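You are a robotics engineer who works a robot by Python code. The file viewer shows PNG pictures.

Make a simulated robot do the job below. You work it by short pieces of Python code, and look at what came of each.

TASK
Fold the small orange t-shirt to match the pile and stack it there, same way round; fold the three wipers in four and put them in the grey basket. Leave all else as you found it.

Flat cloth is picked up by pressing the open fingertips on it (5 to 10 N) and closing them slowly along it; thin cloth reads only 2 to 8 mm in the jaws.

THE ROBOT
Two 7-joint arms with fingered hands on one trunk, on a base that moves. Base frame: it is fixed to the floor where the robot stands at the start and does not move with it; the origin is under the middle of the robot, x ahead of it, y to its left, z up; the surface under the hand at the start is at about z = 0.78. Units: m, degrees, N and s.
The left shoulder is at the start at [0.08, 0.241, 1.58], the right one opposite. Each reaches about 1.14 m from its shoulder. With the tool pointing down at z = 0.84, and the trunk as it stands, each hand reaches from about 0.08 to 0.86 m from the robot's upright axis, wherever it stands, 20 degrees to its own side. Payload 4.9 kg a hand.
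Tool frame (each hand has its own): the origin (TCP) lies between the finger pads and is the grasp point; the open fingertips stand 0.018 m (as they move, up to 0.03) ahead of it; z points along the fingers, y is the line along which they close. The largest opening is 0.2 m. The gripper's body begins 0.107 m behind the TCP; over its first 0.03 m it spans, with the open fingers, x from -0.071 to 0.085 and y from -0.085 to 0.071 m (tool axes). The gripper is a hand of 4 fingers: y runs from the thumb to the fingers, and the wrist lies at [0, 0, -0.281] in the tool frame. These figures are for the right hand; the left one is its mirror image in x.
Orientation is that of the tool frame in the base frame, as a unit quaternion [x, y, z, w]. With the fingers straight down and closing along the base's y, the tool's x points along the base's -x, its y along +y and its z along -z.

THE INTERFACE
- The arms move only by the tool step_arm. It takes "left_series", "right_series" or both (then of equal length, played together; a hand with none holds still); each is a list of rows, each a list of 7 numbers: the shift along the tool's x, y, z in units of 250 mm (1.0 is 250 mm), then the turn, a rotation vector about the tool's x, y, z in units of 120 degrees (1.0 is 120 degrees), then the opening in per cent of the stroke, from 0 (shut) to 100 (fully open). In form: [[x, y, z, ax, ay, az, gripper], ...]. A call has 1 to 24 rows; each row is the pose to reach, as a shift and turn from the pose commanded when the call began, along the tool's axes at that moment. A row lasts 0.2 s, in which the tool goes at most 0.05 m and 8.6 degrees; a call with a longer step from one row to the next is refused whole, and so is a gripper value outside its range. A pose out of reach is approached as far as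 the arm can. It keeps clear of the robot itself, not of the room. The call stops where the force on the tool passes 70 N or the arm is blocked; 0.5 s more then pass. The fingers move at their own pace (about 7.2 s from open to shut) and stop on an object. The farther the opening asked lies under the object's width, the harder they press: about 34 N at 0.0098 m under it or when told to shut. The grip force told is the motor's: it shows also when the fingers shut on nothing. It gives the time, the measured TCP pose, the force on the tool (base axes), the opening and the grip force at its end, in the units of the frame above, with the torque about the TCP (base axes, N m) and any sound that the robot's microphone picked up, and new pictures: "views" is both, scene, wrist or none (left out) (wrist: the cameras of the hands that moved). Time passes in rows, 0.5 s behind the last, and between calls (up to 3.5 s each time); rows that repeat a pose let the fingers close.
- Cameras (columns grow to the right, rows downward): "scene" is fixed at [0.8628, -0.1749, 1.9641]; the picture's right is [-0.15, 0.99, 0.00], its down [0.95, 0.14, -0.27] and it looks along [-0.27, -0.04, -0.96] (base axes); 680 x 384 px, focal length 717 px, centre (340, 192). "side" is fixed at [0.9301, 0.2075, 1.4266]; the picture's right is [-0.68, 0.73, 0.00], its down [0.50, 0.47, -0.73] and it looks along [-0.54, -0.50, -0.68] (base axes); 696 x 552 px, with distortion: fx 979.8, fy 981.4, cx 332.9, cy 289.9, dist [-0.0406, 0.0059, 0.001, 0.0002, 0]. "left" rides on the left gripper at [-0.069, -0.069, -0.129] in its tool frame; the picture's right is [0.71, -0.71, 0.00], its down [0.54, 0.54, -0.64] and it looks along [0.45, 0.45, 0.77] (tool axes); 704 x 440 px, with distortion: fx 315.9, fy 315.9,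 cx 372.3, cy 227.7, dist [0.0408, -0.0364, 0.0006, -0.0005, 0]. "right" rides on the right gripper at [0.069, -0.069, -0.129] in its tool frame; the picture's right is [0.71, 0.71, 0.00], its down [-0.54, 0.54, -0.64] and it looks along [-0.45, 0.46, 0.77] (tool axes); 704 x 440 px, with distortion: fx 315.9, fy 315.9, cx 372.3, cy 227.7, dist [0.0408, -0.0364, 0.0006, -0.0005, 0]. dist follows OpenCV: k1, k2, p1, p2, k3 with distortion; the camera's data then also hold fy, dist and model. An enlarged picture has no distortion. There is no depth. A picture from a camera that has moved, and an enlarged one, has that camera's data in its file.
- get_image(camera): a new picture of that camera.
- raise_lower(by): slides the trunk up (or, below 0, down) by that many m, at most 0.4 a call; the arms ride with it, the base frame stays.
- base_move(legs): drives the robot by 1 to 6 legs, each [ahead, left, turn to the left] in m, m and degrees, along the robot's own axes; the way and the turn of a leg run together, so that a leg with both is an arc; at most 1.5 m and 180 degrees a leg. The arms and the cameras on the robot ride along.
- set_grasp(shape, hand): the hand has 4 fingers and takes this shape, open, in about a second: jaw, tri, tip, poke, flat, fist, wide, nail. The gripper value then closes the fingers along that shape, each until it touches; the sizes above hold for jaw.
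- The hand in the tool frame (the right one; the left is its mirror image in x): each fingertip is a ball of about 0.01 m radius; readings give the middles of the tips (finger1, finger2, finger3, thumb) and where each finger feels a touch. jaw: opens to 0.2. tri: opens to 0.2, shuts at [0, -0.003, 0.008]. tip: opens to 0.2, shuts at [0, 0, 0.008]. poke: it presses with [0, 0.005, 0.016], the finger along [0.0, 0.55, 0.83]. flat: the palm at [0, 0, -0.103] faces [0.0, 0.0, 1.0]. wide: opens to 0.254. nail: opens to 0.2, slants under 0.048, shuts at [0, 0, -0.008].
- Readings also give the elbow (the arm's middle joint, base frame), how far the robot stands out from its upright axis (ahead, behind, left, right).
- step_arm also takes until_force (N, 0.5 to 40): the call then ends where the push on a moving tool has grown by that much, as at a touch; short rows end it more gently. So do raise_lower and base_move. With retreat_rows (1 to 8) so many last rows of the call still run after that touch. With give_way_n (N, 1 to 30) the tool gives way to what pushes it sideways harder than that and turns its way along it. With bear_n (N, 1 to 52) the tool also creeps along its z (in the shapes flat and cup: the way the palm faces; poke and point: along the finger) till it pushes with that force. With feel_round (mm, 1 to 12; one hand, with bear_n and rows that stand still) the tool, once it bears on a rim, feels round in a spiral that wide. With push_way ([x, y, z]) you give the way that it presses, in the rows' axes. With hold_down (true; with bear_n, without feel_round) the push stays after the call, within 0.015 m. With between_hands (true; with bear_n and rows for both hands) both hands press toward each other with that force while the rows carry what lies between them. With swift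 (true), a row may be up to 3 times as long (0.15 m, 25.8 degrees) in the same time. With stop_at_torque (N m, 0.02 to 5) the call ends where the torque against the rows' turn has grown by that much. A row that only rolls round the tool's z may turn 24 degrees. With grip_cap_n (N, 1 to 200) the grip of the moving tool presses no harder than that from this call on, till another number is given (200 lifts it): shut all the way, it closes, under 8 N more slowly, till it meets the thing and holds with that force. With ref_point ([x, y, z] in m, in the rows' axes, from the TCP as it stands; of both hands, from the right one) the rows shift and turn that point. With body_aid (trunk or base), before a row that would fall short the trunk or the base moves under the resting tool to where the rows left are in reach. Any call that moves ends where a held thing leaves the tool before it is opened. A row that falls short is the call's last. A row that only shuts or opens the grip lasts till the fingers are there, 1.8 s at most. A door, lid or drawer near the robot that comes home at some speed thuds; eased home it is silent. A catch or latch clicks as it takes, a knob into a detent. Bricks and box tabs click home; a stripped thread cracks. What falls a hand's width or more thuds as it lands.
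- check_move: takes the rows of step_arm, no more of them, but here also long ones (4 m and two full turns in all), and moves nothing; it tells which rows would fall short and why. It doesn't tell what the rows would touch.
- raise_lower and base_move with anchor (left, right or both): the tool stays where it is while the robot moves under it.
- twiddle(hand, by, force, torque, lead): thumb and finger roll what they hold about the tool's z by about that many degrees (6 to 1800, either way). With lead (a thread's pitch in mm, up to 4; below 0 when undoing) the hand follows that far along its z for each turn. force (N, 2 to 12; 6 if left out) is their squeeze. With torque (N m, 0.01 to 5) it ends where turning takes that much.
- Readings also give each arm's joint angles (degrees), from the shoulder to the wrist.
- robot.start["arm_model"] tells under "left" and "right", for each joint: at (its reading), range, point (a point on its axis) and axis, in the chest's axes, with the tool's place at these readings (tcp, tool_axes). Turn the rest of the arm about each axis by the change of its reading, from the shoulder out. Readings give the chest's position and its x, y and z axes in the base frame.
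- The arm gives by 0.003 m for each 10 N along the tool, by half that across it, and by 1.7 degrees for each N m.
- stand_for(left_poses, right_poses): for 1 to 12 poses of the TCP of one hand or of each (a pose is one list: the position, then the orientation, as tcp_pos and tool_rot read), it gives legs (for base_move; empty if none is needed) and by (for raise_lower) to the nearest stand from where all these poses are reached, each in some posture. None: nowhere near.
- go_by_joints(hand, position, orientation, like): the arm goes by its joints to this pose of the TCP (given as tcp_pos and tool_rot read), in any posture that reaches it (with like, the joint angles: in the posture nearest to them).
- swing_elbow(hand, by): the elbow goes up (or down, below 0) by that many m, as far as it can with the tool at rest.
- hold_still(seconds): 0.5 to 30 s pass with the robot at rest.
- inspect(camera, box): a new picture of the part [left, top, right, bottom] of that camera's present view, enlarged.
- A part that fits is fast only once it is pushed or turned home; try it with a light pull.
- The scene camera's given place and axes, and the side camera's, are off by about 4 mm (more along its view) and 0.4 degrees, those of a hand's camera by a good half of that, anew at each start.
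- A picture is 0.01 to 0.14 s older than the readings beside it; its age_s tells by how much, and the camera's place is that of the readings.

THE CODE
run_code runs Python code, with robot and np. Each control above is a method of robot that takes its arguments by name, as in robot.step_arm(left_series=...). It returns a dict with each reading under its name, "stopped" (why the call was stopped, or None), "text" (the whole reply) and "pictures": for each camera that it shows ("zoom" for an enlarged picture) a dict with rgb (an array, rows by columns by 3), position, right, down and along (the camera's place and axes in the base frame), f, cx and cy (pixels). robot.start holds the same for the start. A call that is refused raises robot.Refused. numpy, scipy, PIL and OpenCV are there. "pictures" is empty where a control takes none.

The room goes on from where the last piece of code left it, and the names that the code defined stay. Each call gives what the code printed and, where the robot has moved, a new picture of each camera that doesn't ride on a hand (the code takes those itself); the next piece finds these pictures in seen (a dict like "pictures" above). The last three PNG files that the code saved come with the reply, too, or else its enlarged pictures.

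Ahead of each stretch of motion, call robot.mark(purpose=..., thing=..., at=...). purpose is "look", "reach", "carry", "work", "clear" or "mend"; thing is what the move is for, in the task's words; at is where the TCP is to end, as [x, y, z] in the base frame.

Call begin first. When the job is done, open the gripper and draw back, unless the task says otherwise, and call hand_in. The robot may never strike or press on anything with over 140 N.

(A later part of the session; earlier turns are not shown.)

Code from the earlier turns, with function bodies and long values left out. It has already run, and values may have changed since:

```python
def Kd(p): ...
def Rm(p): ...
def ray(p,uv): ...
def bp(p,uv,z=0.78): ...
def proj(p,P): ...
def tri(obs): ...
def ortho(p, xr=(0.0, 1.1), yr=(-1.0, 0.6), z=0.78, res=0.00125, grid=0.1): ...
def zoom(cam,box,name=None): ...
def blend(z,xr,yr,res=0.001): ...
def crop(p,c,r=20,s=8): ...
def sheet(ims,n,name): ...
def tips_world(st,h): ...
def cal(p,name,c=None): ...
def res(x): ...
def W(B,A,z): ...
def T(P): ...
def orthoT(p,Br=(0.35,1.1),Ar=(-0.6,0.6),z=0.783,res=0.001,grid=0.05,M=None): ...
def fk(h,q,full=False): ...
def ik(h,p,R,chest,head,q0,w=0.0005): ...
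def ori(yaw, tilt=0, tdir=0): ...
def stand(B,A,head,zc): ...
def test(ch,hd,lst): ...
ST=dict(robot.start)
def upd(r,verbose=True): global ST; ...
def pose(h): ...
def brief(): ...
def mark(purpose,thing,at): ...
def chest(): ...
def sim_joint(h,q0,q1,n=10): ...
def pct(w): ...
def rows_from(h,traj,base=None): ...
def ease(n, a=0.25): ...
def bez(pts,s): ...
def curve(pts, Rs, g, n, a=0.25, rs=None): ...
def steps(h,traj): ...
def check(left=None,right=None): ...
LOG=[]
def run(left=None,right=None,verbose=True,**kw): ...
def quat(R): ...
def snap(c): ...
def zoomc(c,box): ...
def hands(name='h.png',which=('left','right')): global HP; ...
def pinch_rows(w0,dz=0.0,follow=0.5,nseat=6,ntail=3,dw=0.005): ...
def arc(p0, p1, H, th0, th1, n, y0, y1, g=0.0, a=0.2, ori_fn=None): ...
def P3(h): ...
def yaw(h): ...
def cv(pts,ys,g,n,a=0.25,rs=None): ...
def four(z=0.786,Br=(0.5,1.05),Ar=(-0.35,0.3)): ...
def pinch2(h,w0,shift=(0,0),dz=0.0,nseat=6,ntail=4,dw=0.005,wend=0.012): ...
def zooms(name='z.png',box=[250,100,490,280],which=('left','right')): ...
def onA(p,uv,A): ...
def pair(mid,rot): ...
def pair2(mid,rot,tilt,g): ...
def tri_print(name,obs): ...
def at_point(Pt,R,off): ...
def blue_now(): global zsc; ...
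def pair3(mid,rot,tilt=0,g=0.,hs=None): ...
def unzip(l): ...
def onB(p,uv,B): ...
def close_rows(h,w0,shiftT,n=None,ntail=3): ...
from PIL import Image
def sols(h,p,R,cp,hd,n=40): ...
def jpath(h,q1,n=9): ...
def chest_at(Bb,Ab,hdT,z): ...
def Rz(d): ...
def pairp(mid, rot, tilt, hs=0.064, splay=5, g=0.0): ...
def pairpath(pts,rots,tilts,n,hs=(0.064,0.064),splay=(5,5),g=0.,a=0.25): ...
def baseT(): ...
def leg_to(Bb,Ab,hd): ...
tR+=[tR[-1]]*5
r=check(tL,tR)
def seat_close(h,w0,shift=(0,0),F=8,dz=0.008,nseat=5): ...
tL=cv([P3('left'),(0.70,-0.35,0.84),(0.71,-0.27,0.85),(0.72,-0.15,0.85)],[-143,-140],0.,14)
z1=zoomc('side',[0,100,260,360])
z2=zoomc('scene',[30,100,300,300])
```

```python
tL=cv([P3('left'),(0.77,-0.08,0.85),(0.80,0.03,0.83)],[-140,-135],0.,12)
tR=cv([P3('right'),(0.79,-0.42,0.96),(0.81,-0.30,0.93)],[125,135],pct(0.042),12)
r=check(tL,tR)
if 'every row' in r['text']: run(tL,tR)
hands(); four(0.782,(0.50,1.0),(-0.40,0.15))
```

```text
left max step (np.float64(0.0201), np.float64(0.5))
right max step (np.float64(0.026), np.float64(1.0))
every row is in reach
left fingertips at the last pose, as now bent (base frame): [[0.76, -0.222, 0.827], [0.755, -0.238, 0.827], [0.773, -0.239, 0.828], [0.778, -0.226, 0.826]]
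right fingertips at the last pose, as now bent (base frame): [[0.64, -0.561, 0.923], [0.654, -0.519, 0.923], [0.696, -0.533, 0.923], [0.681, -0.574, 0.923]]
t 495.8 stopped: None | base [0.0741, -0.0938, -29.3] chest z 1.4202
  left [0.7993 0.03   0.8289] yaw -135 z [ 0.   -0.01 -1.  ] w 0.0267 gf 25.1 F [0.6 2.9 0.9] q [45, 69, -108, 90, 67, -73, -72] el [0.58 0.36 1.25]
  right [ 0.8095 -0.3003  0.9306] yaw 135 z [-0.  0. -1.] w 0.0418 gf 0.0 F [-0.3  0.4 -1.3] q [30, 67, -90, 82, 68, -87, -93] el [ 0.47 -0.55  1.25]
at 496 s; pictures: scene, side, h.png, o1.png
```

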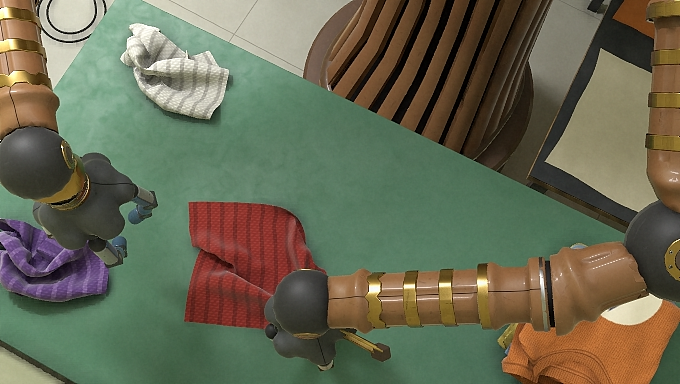

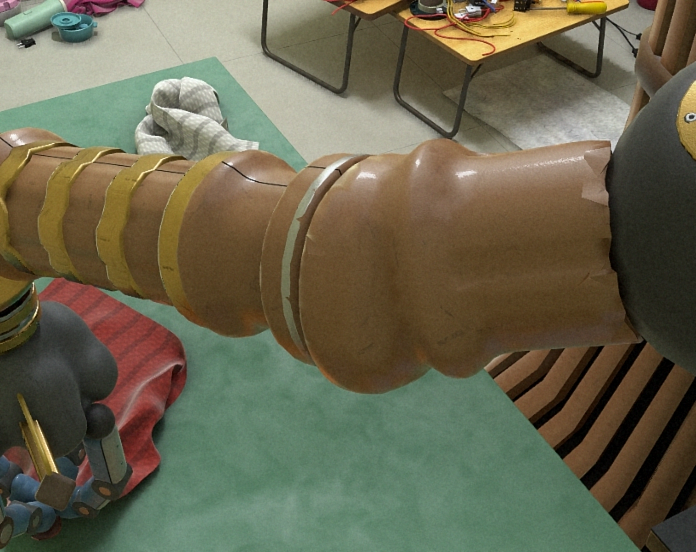

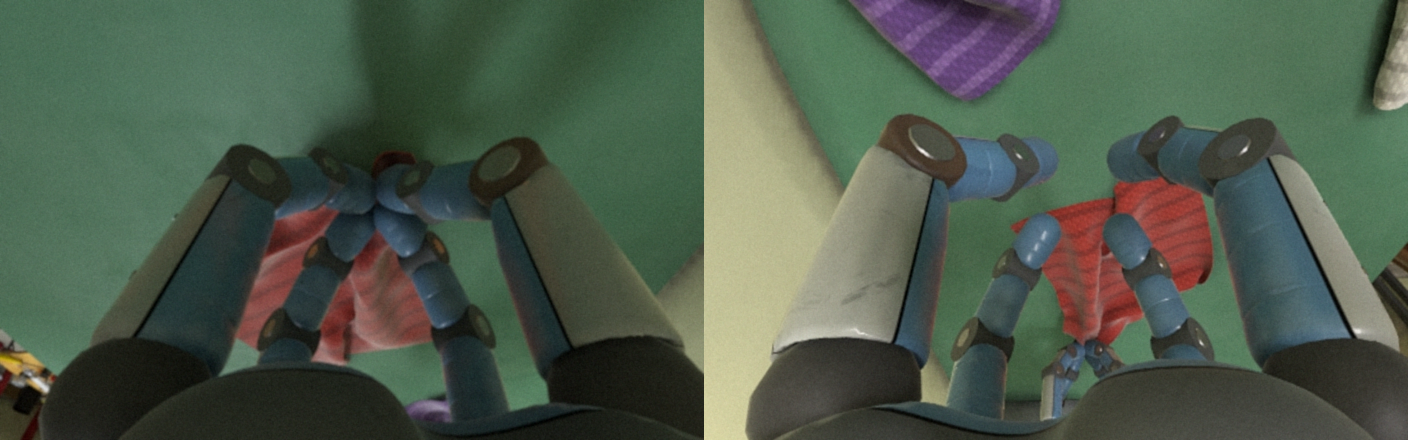

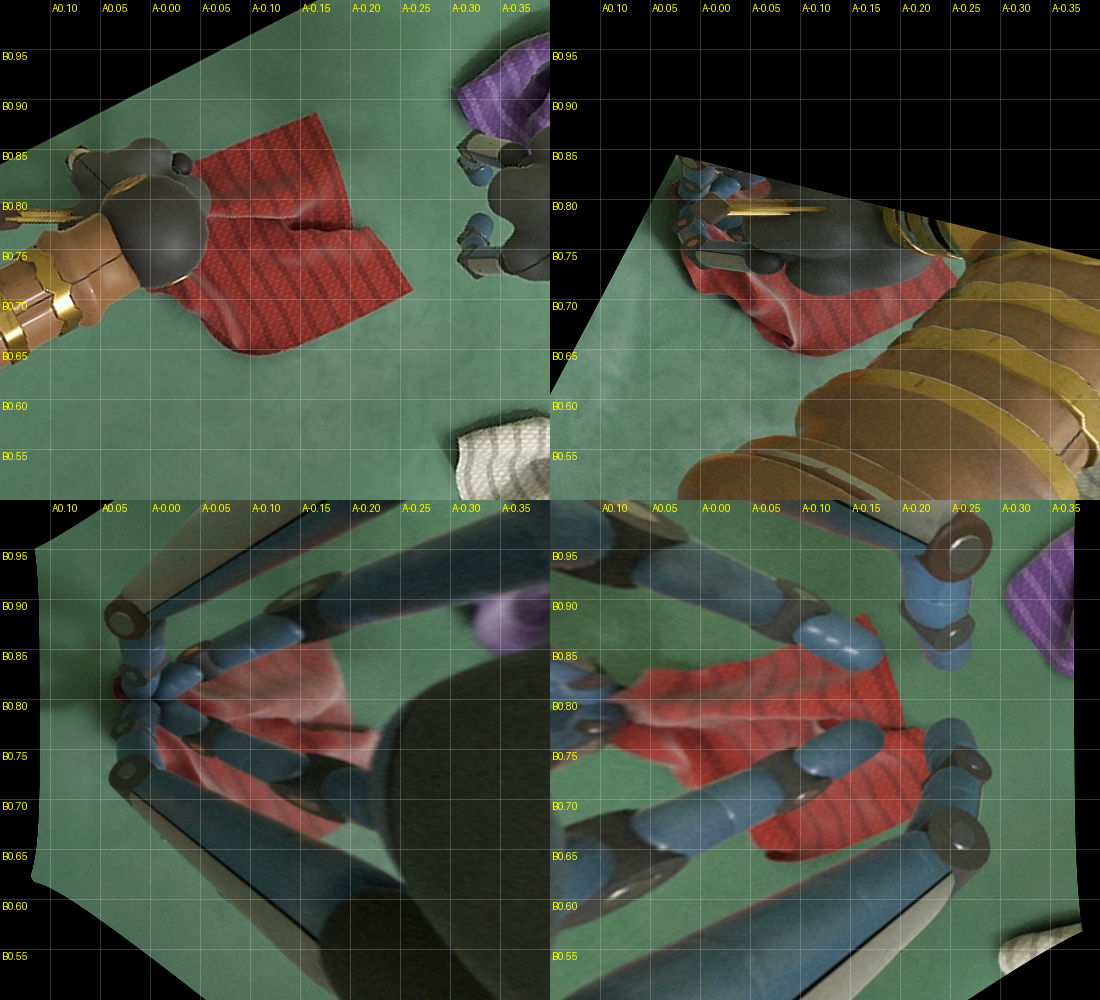

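```python
mark('reach','red wiper (second corner)',W(0.853,-0.15,0.80))
tR=cv([P3('right'),(0.84,-0.18,0.91),(0.854,-0.150,0.87),(0.854,-0.150,0.805)],[135,155,155],pct(0.042),13,rs=[0,0.7,1])
r=check(right=tR)
if 'every row' in r['text']:
    run(right=tR,verbose=False)
    seat_close('right',0.042,shift=(-0.005,0.003))
hands(); four(0.782,(0.50,1.0),(-0.40,0.15))
```

```text
right max step (np.float64(0.0209), np.float64(2.7))
every row is in reach
right fingertips at the last pose, as now bent (base frame): [[0.738, -0.442, 0.797], [0.737, -0.398, 0.797], [0.781, -0.398, 0.797], [0.781, -0.441, 0.797]]
seat [ 0.8556 -0.1492  0.7993] [-1.3, -0.1, 9.8]
t 501.7 stopped: stopped in row 3 (right hand): the held thing left the tool; the commanded pose is now the measured one | base [0.0741, -0.0938, -29.3] chest z 1.422
  left [0.7995 0.0301 0.8289] yaw -135 z [ 0.   -0.01 -1.  ] w 0.0267 gf 24.3 F [0.1 2.9 1.1] q [44, 68, -108, 90, 67, -73, -72] el [0.58 0.36 1.25]
  right [ 0.8536 -0.1489  0.7943] yaw 155 z [ 0. -0. -1.] w 0.029 gf 18.8 F [-1.6 -0.2 -0.4] q [4, 62, -89, 52, 66, -73, -115] el [ 0.52 -0.37  1.21]
at 502 s; pictures: scene, side, h.png, o1.png
```

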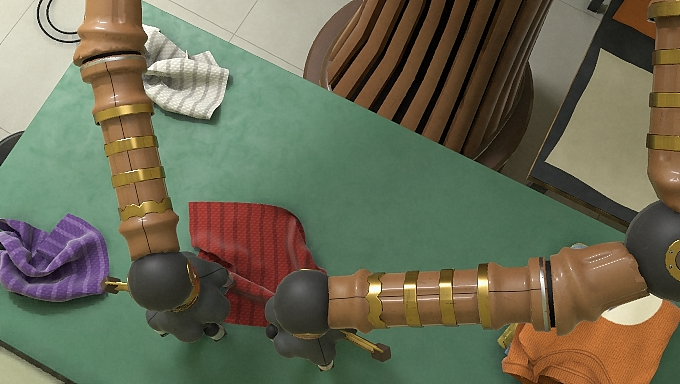

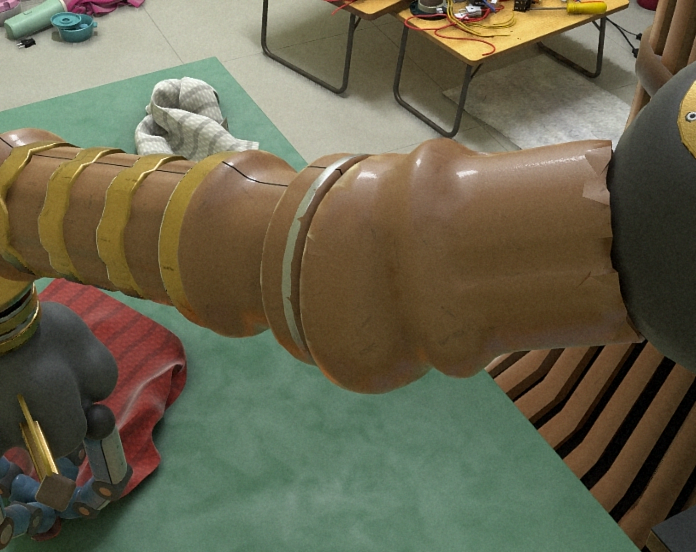

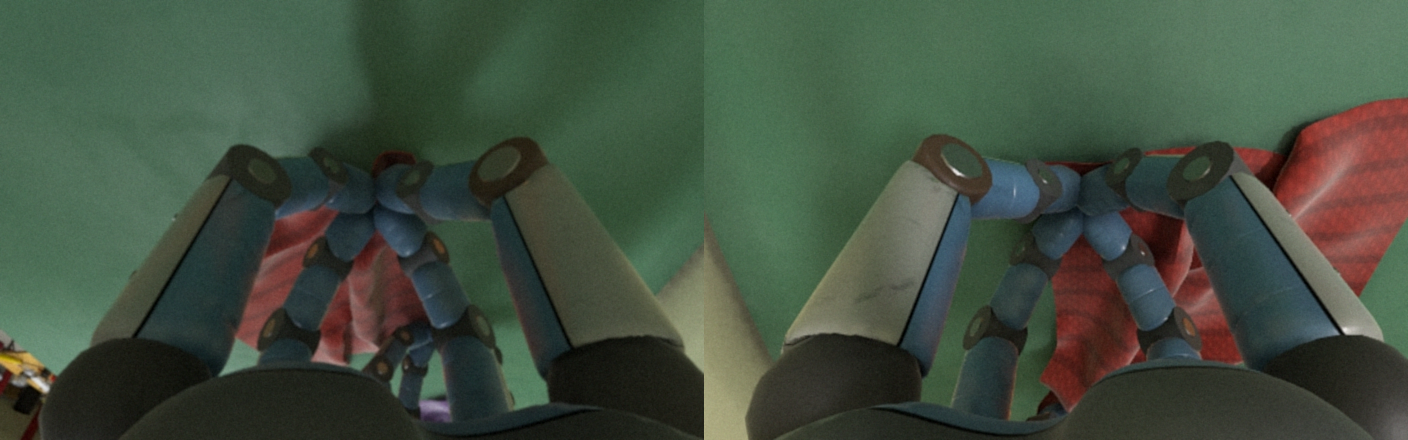

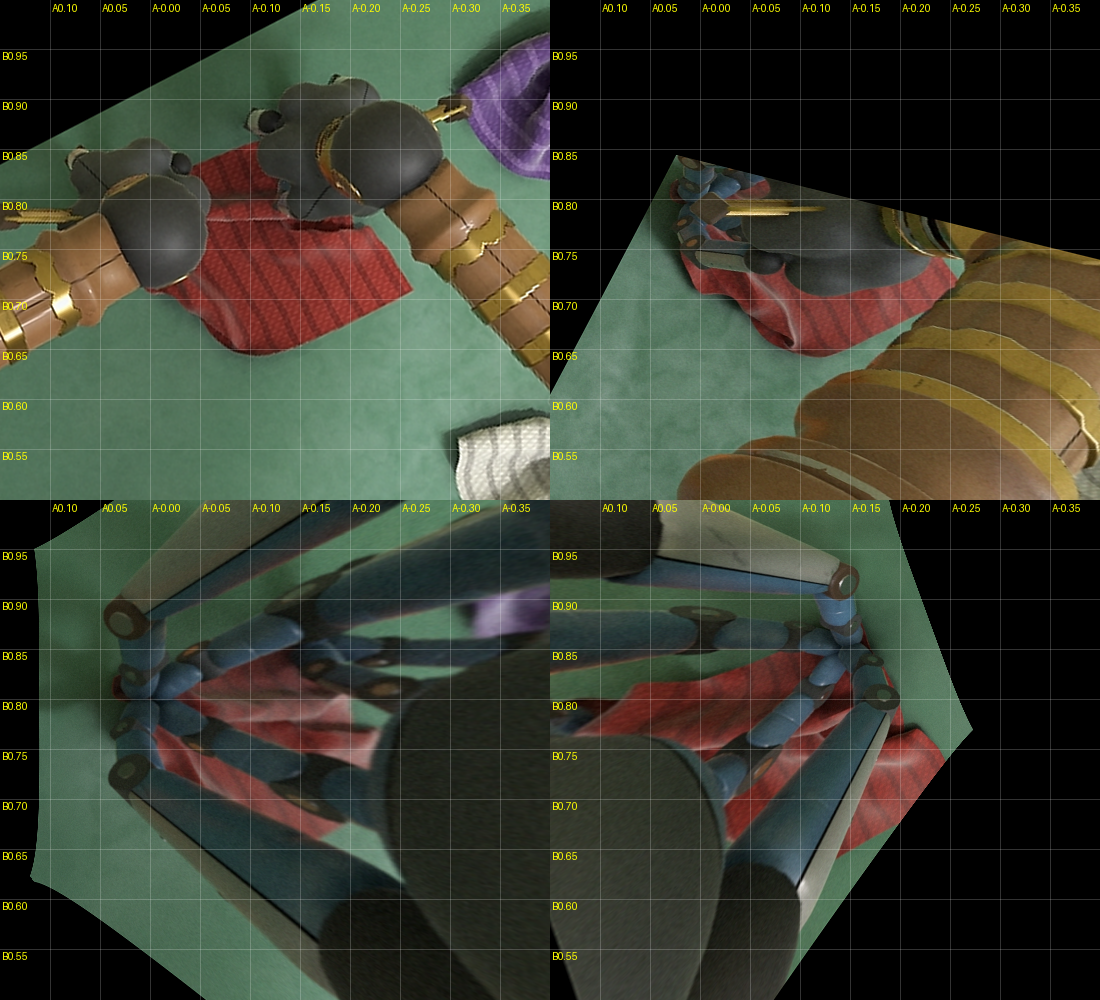

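```python
mark('mend','red wiper (second corner)',W(0.846,-0.147,0.80))
tR=cv([P3('right'),(0.850,-0.148,0.812),(0.845,-0.147,0.808)],[155,155],pct(0.062),8)
run(right=tR)
hands(which=('right',))
orthoT(HP['right'],(0.76,0.94),(-0.24,-0.06),0.782,0.0003,0.02).save('o2.png')
print([T(x).round(3) for x in tips_world(ST,'right')])
```

```text
t 503.6 stopped: None | base [0.0741, -0.0938, -29.3] chest z 1.422
  left [0.7996 0.0301 0.8289] yaw -135 z [ 0.   -0.01 -1.  ] w 0.0267 gf 25.0 F [0.1 3.  0.6] q [44, 68, -108, 90, 67, -73, -72] el [0.58 0.36 1.25]
  right [ 0.8453 -0.1473  0.8082] yaw 155 z [ 0. -0. -1.] w 0.0622 gf 0.1 F [-0.4 -1.  -0.1] q [7, 62, -89, 56, 66, -75, -112] el [ 0.52 -0.39  1.21]
[array([ 0.828, -0.183,  0.8  ]), array([ 0.81 , -0.131,  0.8  ]), array([ 0.863, -0.11 ,  0.8  ]), array([ 0.882, -0.164,  0.8  ])]
at 504 s; pictures: scene, side, h.png, o2.png
```

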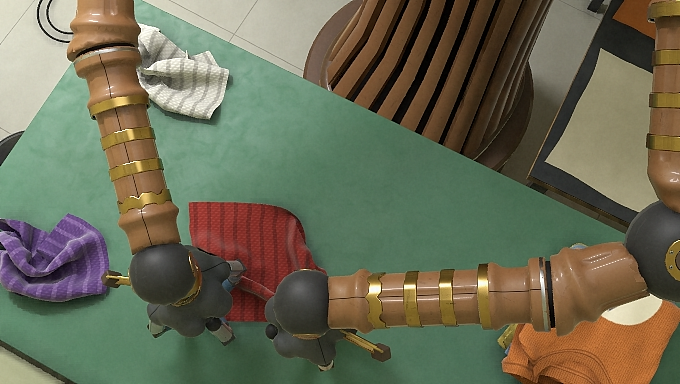

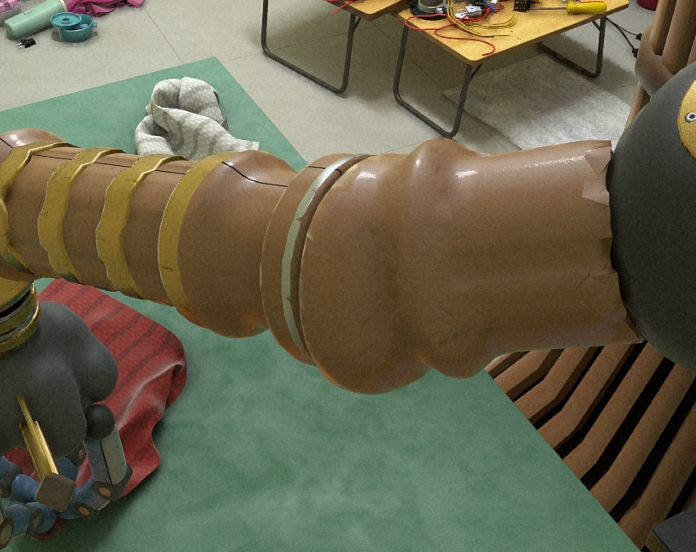

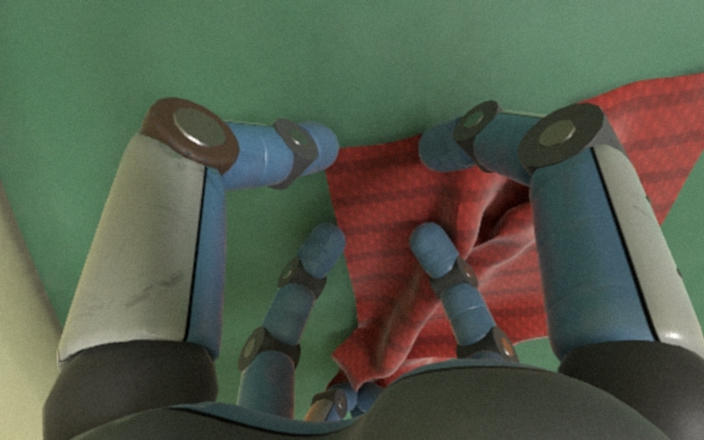

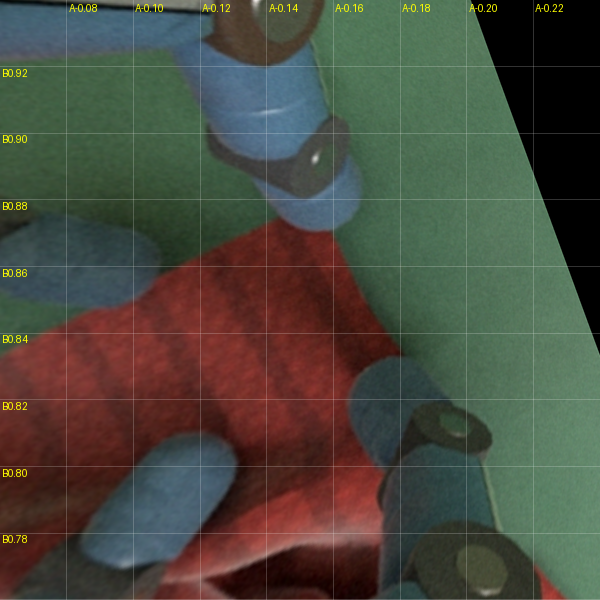

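```python
tR=cv([P3('right'),(0.833,-0.140,0.808),(0.833,-0.140,0.804)],[155,155],pct(0.062),3)
run(right=tR,verbose=False)
seat_close('right',0.062,shift=(0,0),dz=0.006,nseat=4)
hands(which=('right',))
print(ST['right_fingertips'])
```

```text
seat [ 0.8335 -0.1392  0.7993] [-3.4, -0.7, 10.7]
t 507.3 stopped: stopped in row 3 (right hand): the held thing left the tool; the commanded pose is now the measured one | base [0.0741, -0.0938, -29.3] chest z 1.4222
  left [0.7991 0.0302 0.8292] yaw -135 z [ 0.   -0.01 -1.  ] w 0.0267 gf 25.1 F [0.2 2.7 0.2] q [44, 68, -108, 90, 67, -73, -72] el [0.58 0.36 1.25]
  right [ 0.8326 -0.1391  0.7989] yaw 155 z [ 0.  0. -1.] w 0.0499 gf 0.0 F [-2.   0.3 10.8] q [7, 61, -89, 58, 64, -75, -111] el [ 0.52 -0.39  1.2 ]
[[0.0322, 0.0003, 0.0069], [-0.0001, 0.033, 0.0068], [-0.0318, 0.0003, 0.0076], [-0.0004, -0.0334, 0.0063]]
at 508 s; pictures: scene, side, h.png
```

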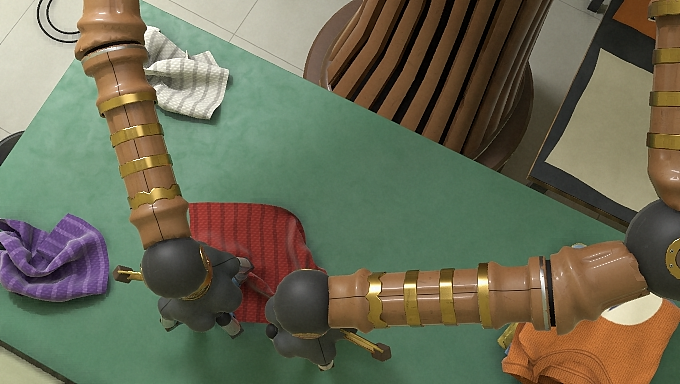

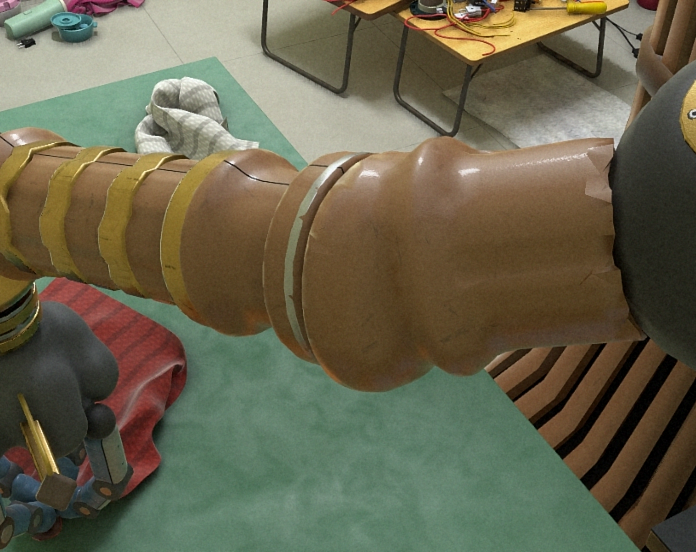

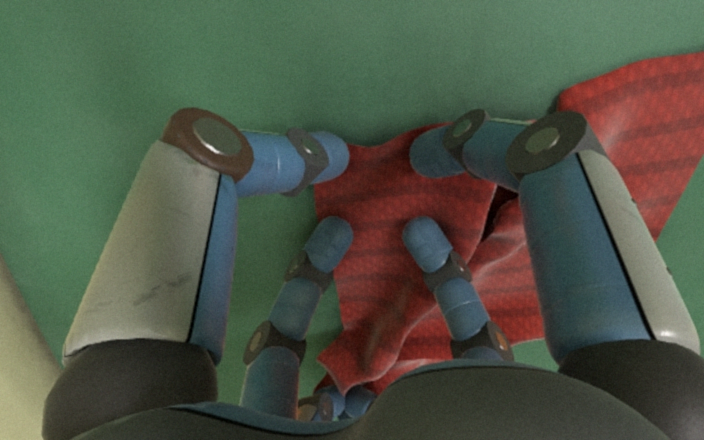

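```python
print(LOG[-1][:600])
rows=pinch2('right',0.048,nseat=0,ntail=3)
for k,rw in enumerate(rows): rw[2]=min(1,(k+1)/6)*0.003/0.25
r=upd(robot.step_arm(right_series=rows,bear_n=9)); LOG.append(r['text'])
print(ST['right_fingertips'],[l for l in r['text'].split('\n') if 'touch' in l])
hands(which=('right',))
```

```text
time: 507.3
left_tcp_pos: [0.7654, -0.2316, 0.8292]
left_tool_rot: [0.849, -0.529, 0.002, 0.003]
left_wrist_force: [1.1, 2.5, 0.2]
left_wrist_torque: [-0.41, 0.45, 0.09]
left_gripper_width: 0.0267
left_gripper_force: 25.1
left_shape: jaw
left_fingertips: [[-0.0124, 0.0006, 0.0024], [0.0, 0.0119, 0.0022], [0.0089, -0.0032, 0.0008], [0.0001, -0.0143, 0.0029]]
left_joint angles: [44.5, 68.5, -107.9, 90.0, 67.3, -72.9, -72.3]
left_elbow: [0.665, 0.153, 1.246]
right_tcp_pos: [0.7419, -0.4026, 0.7989]
right_tool_rot: [-0.391, 0.92, 0.001, 0.002]
right_wrist_force: [-1.8, 0.9, 10.8]
right_wrist_torqu
t 511.7 stopped: None | base [0.0741, -0.0938, -29.3] chest z 1.4221
  left [0.7994 0.0302 0.829 ] yaw -135 z [ 0.   -0.01 -1.  ] w 0.0267 gf 25.2 F [-0.2  2.1  0.4] q [44, 68, -108, 90, 67, -73, -72] el [0.58 0.36 1.25]
  right [ 0.833  -0.1392  0.7931] yaw 155 z [ 0.  0. -1.] w 0.029 gf 25.7 F [ 1.9 -0.7  8.4] q [7, 60, -89, 57, 64, -75, -111] el [ 0.52 -0.39  1.2 ]
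[[0.0109, 0.0006, 0.0011], [-0.0001, 0.0095, 0.0011], [-0.01, 0.0013, 0.001], [-0.0006, -0.0126, 0.0017]] []
at 512 s; pictures: scene, side, h.png
```

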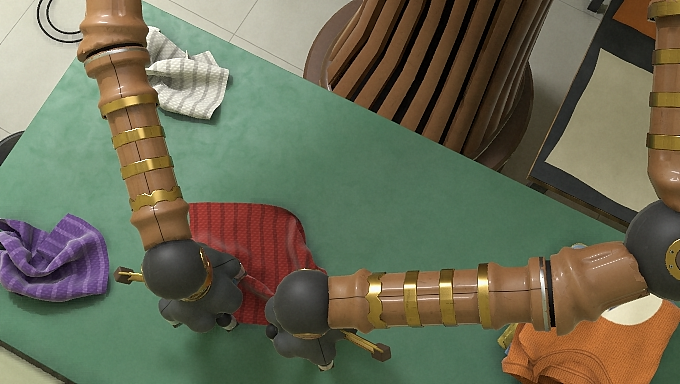

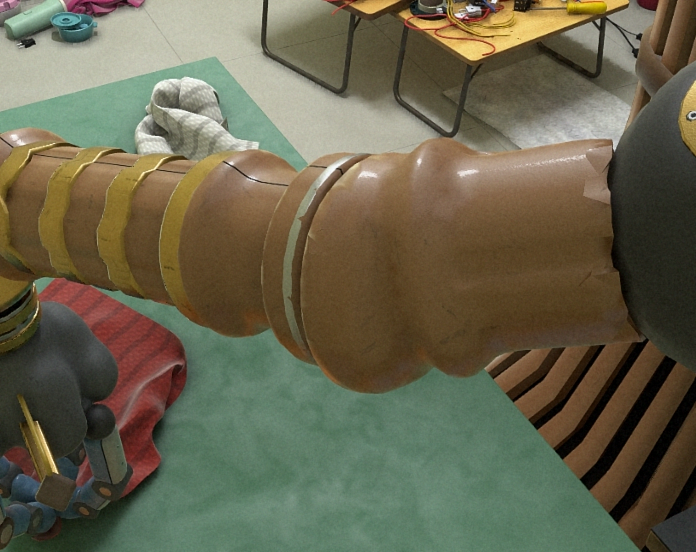

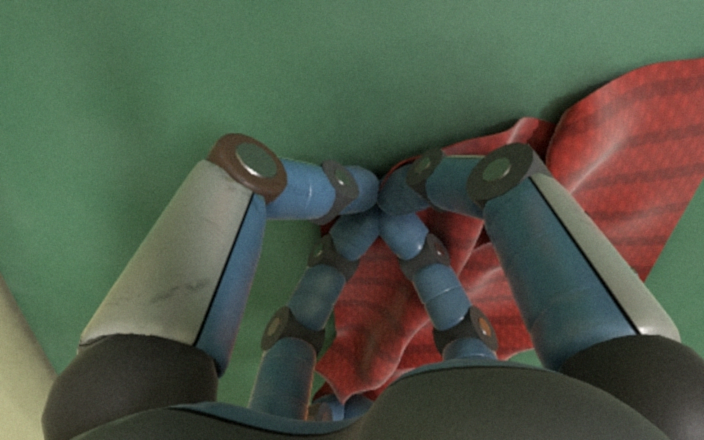

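```python
mark('work','red wiper (hang it out by two corners)',W(0.80,-0.055,1.04))
n=16
tL=cv([P3('left'),(0.795,0.032,0.90),(0.79,0.033,1.04)],[-135,-135],0.,n)
tR=cv([P3('right'),(0.82,-0.141,0.90),(0.79,-0.143,1.04)],[155,135],0.,n)
r=check(tL,tR)
if 'every row' in r['text']: run(tL,tR)
hands()
```

```text
left max step (np.float64(0.0161), np.float64(0.5))
right max step (np.float64(0.0191), np.float64(1.5))
every row is in reach
left fingertips at the last pose, as now bent (base frame): [[0.752, -0.215, 1.038], [0.747, -0.231, 1.038], [0.765, -0.233, 1.039], [0.77, -0.22, 1.037]]
right fingertips at the last pose, as now bent (base frame): [[0.69, -0.397, 1.035], [0.696, -0.384, 1.035], [0.709, -0.388, 1.035], [0.706, -0.405, 1.034]]
t 515.2 stopped: None | base [0.0741, -0.0938, -29.3] chest z 1.4226
  left [0.79   0.033  1.0401] yaw -135 z [-0.  0. -1.] w 0.0267 gf 25.2 F [ 1.4 -0.4 -1. ] q [48, 82, -96, 105, 81, -86, -67] el [0.59 0.4  1.36]
  right [ 0.7903 -0.1439  1.0357] yaw 135 z [-0.01  0.   -1.  ] w 0.0271 gf 24.9 F [-0.5  0.2 -1.9] q [17, 71, -81, 87, 70, -97, -78] el [ 0.53 -0.47  1.28]
at 516 s; pictures: scene, side, h.png
```

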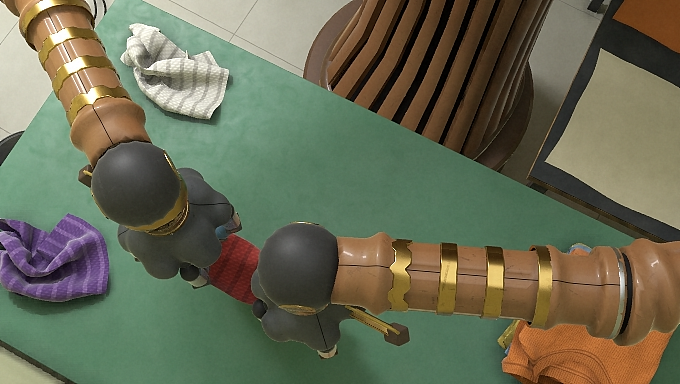

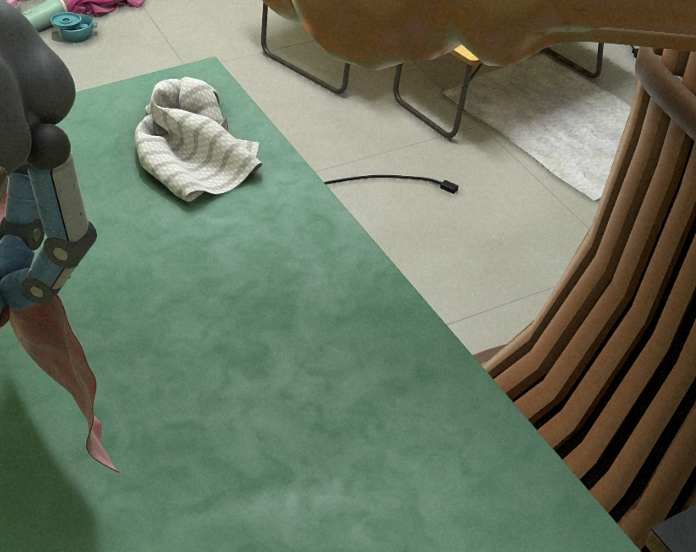

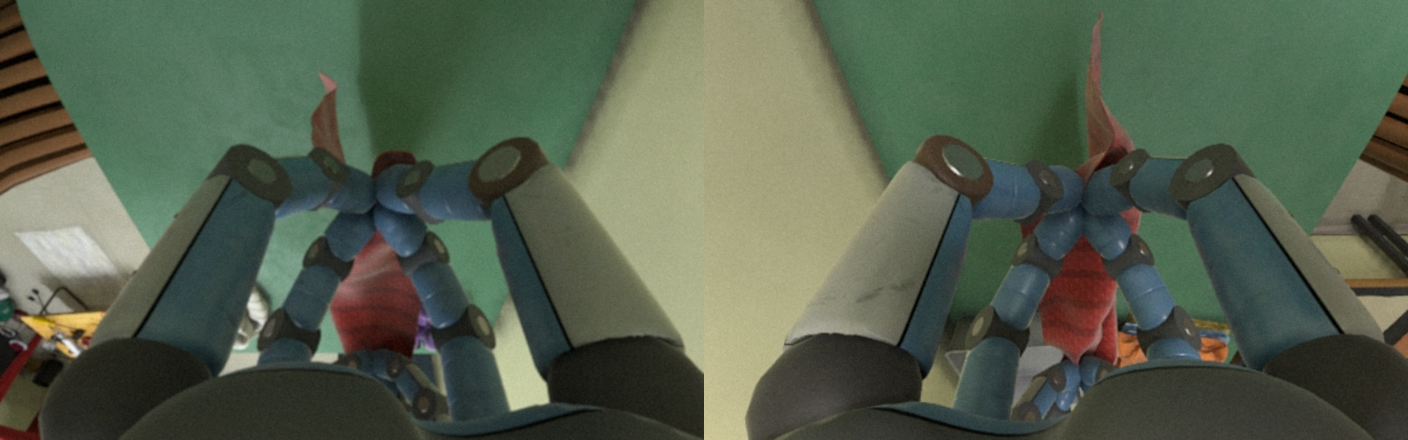

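```python
sd=snap('side')
X,e=tri([(sd,(118,471)),(HP['left'],(320,73))]); print(T(X).round(3),e)
for z in(0.80,0.82,0.84): print(z,T(bp(HP['right'],(397,13),z)).round(3))
z2=zoomc('scene',[150,190,330,330]); z1=zoomc('side',[0,250,200,500])
sheet([Image.fromarray(x['rgb']) for x in(z1,z2)],2,'z1.png')
orthoT(z2,(0.70,0.90),(-0.2,0.08),1.022,0.0004,0.02).save('o2.png')
```

```text
[0.745 0.049 0.853] [array([ 5.1, -3.1]), array([ 4.5, -0.6])]
0.8 [ 0.768 -0.199  0.8  ]
0.82 [ 0.77  -0.201  0.82 ]
0.84 [ 0.771 -0.204  0.84 ]
at 516 s; pictures: z1.png, o2.png
```

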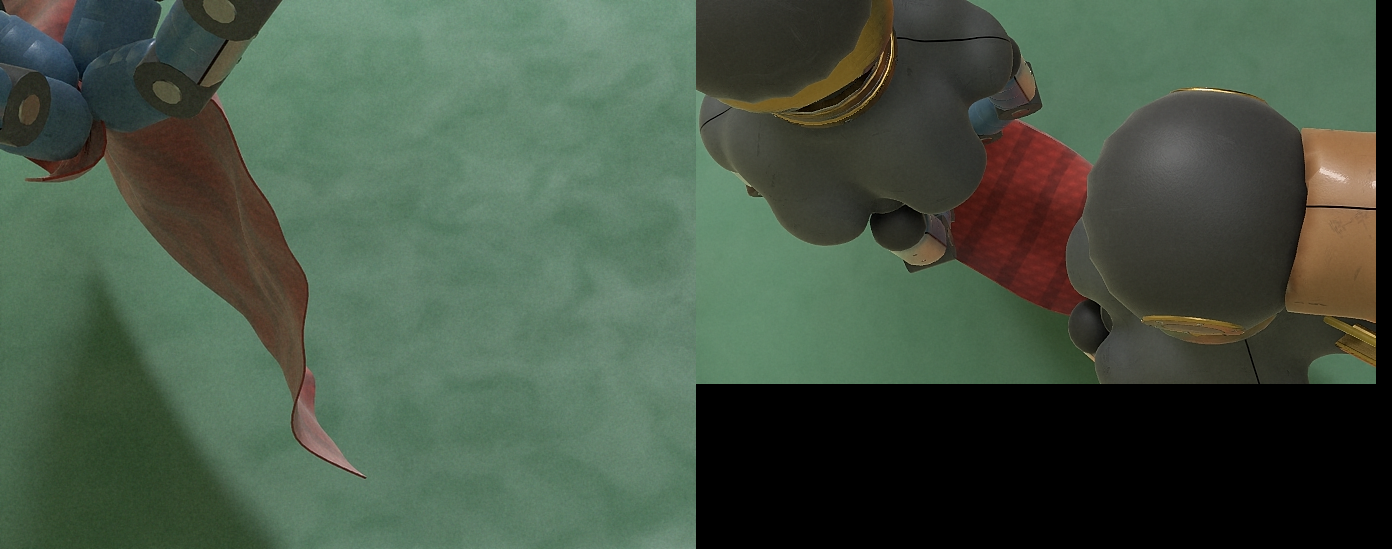

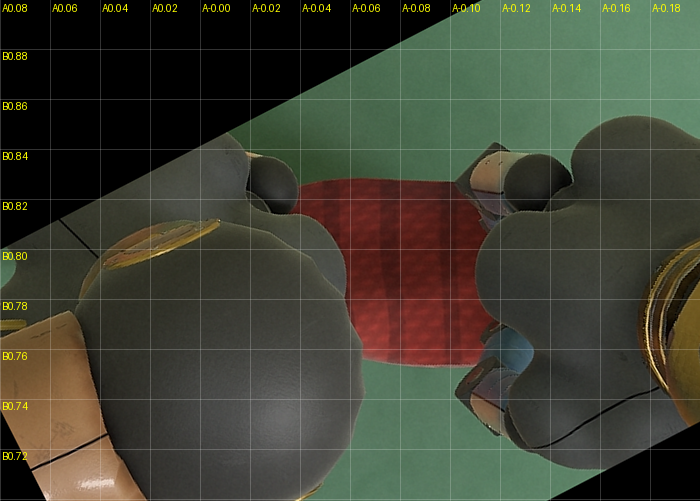

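```python
mark('work','red wiper (first fold)',W(0.61,-0.055,0.875))
def both(ptsL,dA,n,yl=-135,yr=135,g=0.,a=0.25,dBr=0.):
    return cv(ptsL,[pose('left')[1],ori(yl) if np.isscalar(yl) else yl],g,n,a), cv([np.array(p)+[dBr,dA,0] for p in ptsL],[pose('right')[1],ori(yr) if np.isscalar(yr) else yr],g,n,a)
tL,tR=both([(0.79,0.033,1.038),(0.785,0.033,0.98),(0.74,0.033,0.965),(0.65,0.033,0.94),(0.61,0.033,0.905),(0.61,0.033,0.875)],-0.177,20)
r=check(tL,tR)
if 'every row' in r['text']: run(tL,tR)
hands(); four(0.781,(0.45,0.90),(-0.30,0.18))
```

```text
left max step (np.float64(0.0155), np.float64(0.0))
right max step (np.float64(0.0155), np.float64(0.0))
every row is in reach
left fingertips at the last pose, as now bent (base frame): [[0.583, -0.156, 0.872], [0.577, -0.172, 0.872], [0.596, -0.173, 0.873], [0.601, -0.161, 0.871]]
right fingertips at the last pose, as now bent (base frame): [[0.52, -0.339, 0.873], [0.526, -0.326, 0.873], [0.539, -0.329, 0.873], [0.536, -0.346, 0.873]]
t 520.6 stopped: None | base [0.0741, -0.0938, -29.3] chest z 1.4216
  left [0.6102 0.0336 0.8745] yaw -135 z [-0. -0. -1.] w 0.0267 gf 25.4 F [0.4 1.  2.3] q [56, 70, -117, 122, 58, -80, -51] el [0.53 0.43 1.25]
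  right [ 0.6096 -0.1445  0.8744] yaw 135 z [-0. -0. -1.] w 0.0271 gf 24.3 F [-0.2 -0.5 -0.2] q [31, 56, -100, 109, 54, -92, -64] el [ 0.44 -0.52  1.16]
at 521 s; pictures: scene, side, h.png, o1.png
```

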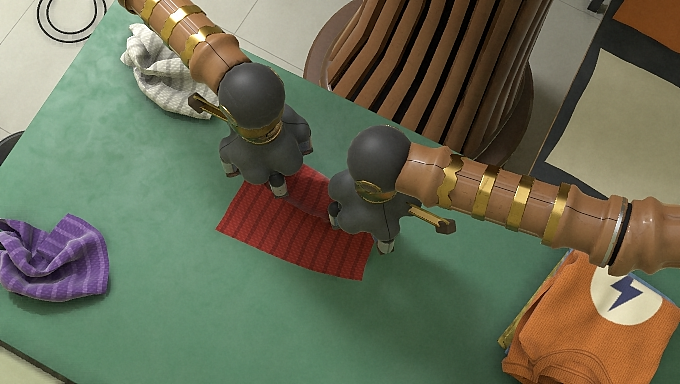

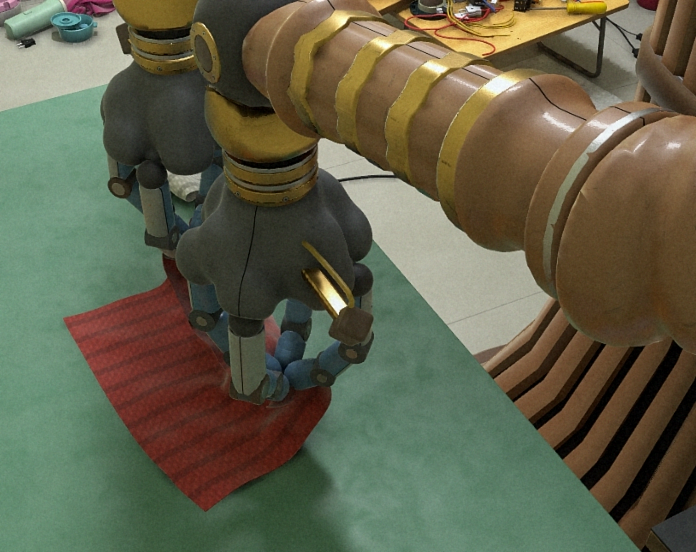

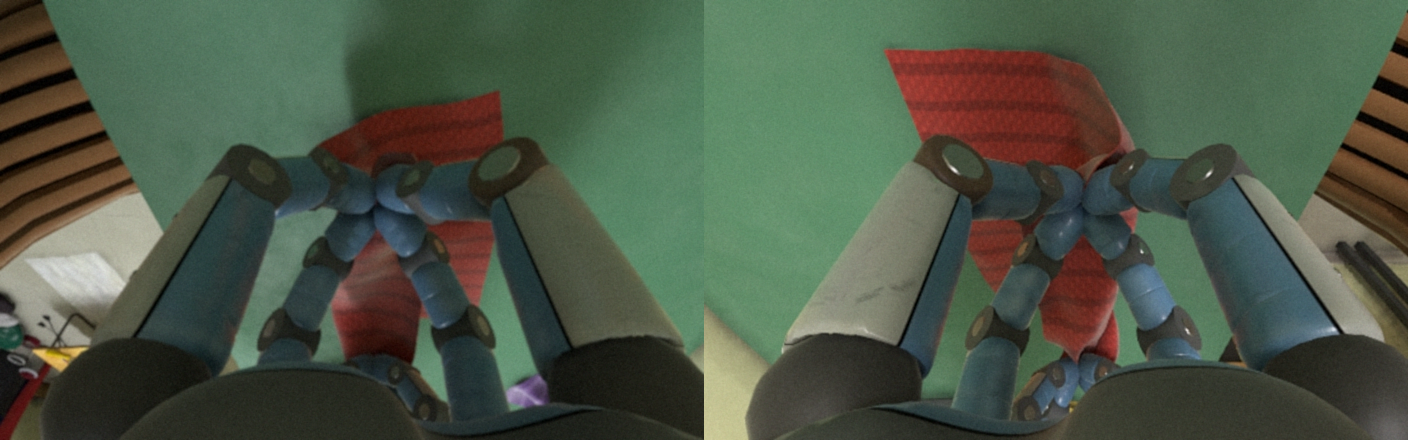

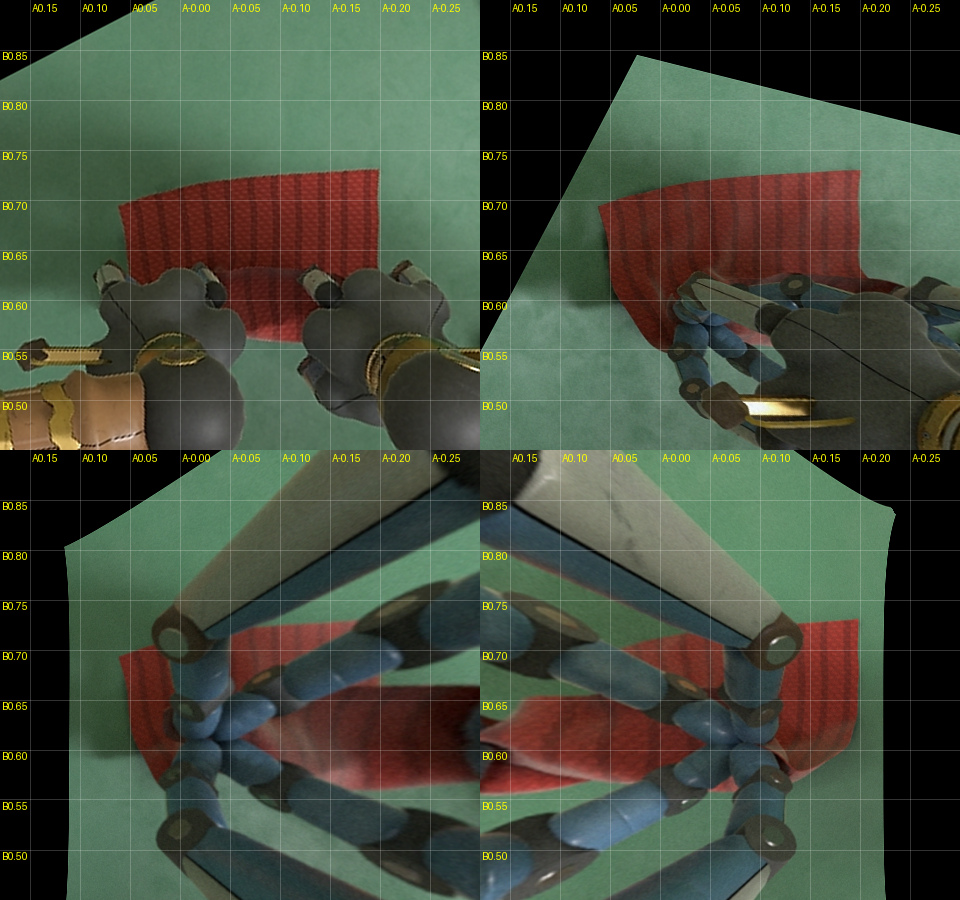

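```python
n=11
tL=cv([P3('left'),(0.65,0.028,0.86),(0.668,0.024,0.835),(0.668,0.024,0.815)],[-135,-129],0.,n)
tR=cv([P3('right'),(0.66,-0.150,0.86),(0.687,-0.156,0.835),(0.687,-0.156,0.815)],[135,141],0.,n)
r=check(tL,tR)
if 'every row' in r['text']: run(tL,tR)
hands(); four(0.785,(0.50,0.85),(-0.28,0.15))
```

```text
left max step (np.float64(0.0098), np.float64(0.7))
right max step (np.float64(0.0114), np.float64(0.7))
every row is in reach
left fingertips at the last pose, as now bent (base frame): [[0.634, -0.185, 0.813], [0.63, -0.201, 0.813], [0.647, -0.201, 0.814], [0.652, -0.187, 0.812]]
right fingertips at the last pose, as now bent (base frame): [[0.59, -0.376, 0.814], [0.595, -0.362, 0.814], [0.608, -0.365, 0.814], [0.607, -0.382, 0.813]]
t 523.3 stopped: None | base [0.0741, -0.0938, -29.3] chest z 1.4216
  left [0.6683 0.0242 0.8155] yaw -129 z [ 0.  0. -1.] w 0.0238 gf 25.1 F [-1.3  1.1  2. ] q [52, 66, -116, 109, 57, -76, -52] el [0.54 0.4  1.22]
  right [ 0.6875 -0.1553  0.816 ] yaw 141 z [ 0.    0.01 -1.  ] w 0.027 gf 25.3 F [-0.  -0.2 -0.4] q [26, 56, -99, 92, 55, -84, -80] el [ 0.45 -0.5   1.17]
at 523 s; pictures: scene, side, h.png, o1.png
```

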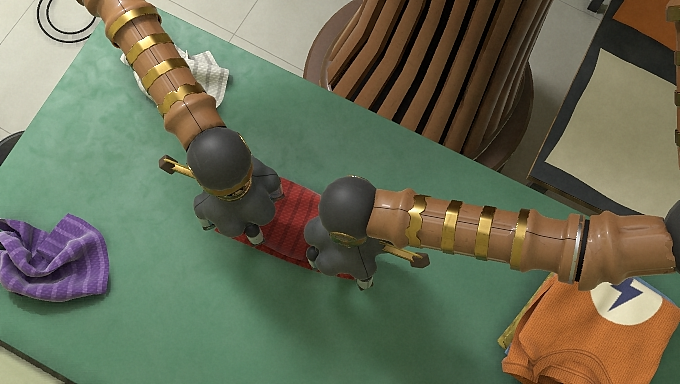

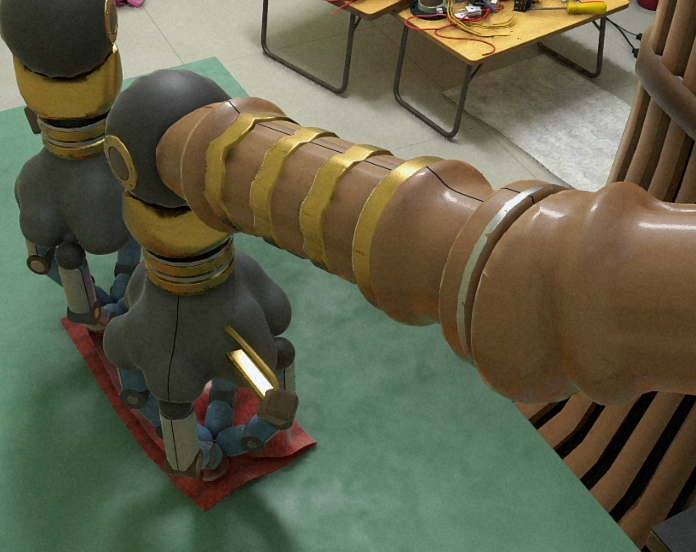

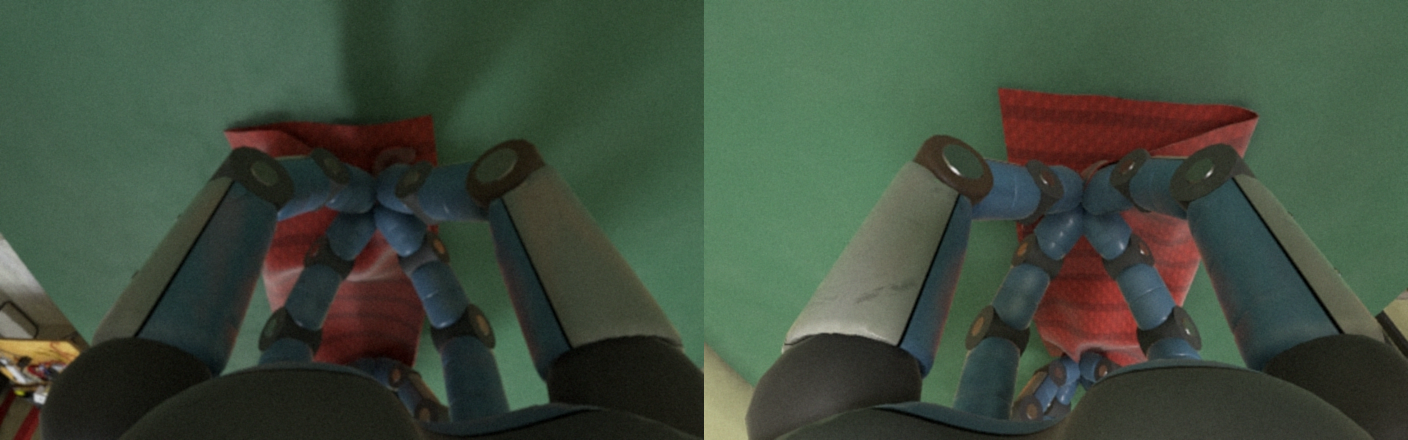

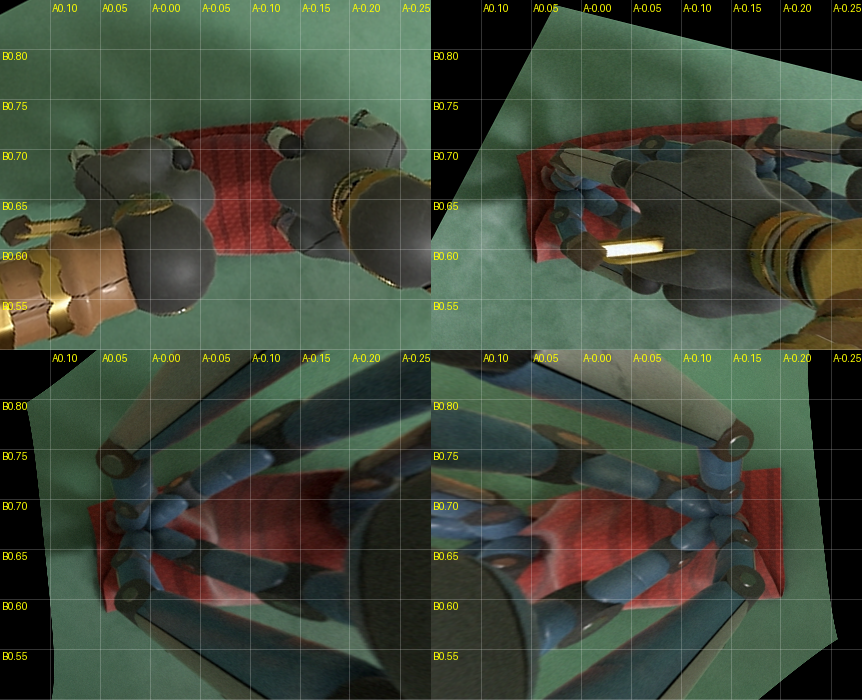

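```python
tL=cv([P3('left'),(0.674,0.026,0.804)],[-129,-129],0.,3); tR=cv([P3('right'),(0.694,-0.159,0.804)],[141,141],0.,3)
for k in range(1,7):
    tL.append((W(0.674,0.026,0.804+0.0008*k),ori(-129),pct(0.052))); tR.append((W(0.694,-0.159,0.804+0.0008*k),ori(141),pct(0.06)))
mark('clear','red wiper (first fold)',W(0.67,-0.06,0.88))
tL+=cv([(0.674,0.026,0.809),(0.674,0.03,0.86),(0.66,0.10,0.90)],[-129,-135],pct(0.065),8)
tR+=cv([(0.694,-0.159,0.809),(0.694,-0.16,0.86),(0.675,-0.175,0.885)],[141,138],pct(0.065),8)
run(tL,tR)
hands(); four(0.785,(0.50,0.85),(-0.28,0.15))
```

```text
t 527.9 stopped: None | base [0.0741, -0.0938, -29.3] chest z 1.4216
  left [0.6597 0.1002 0.8996] yaw -135 z [ 0. -0. -1.] w 0.0633 gf 0.0 F [ 0.3 -1.5 -1.4] q [62, 75, -114, 120, 64, -78, -61] el [0.51 0.48 1.29]
  right [ 0.6755 -0.1747  0.8845] yaw 138 z [-0. -0. -1.] w 0.0663 gf 0.0 F [ 0.3 -0.3 -1.5] q [30, 59, -97, 101, 58, -90, -75] el [ 0.45 -0.53  1.19]
at 528 s; pictures: scene, side, h.png, o1.png
```

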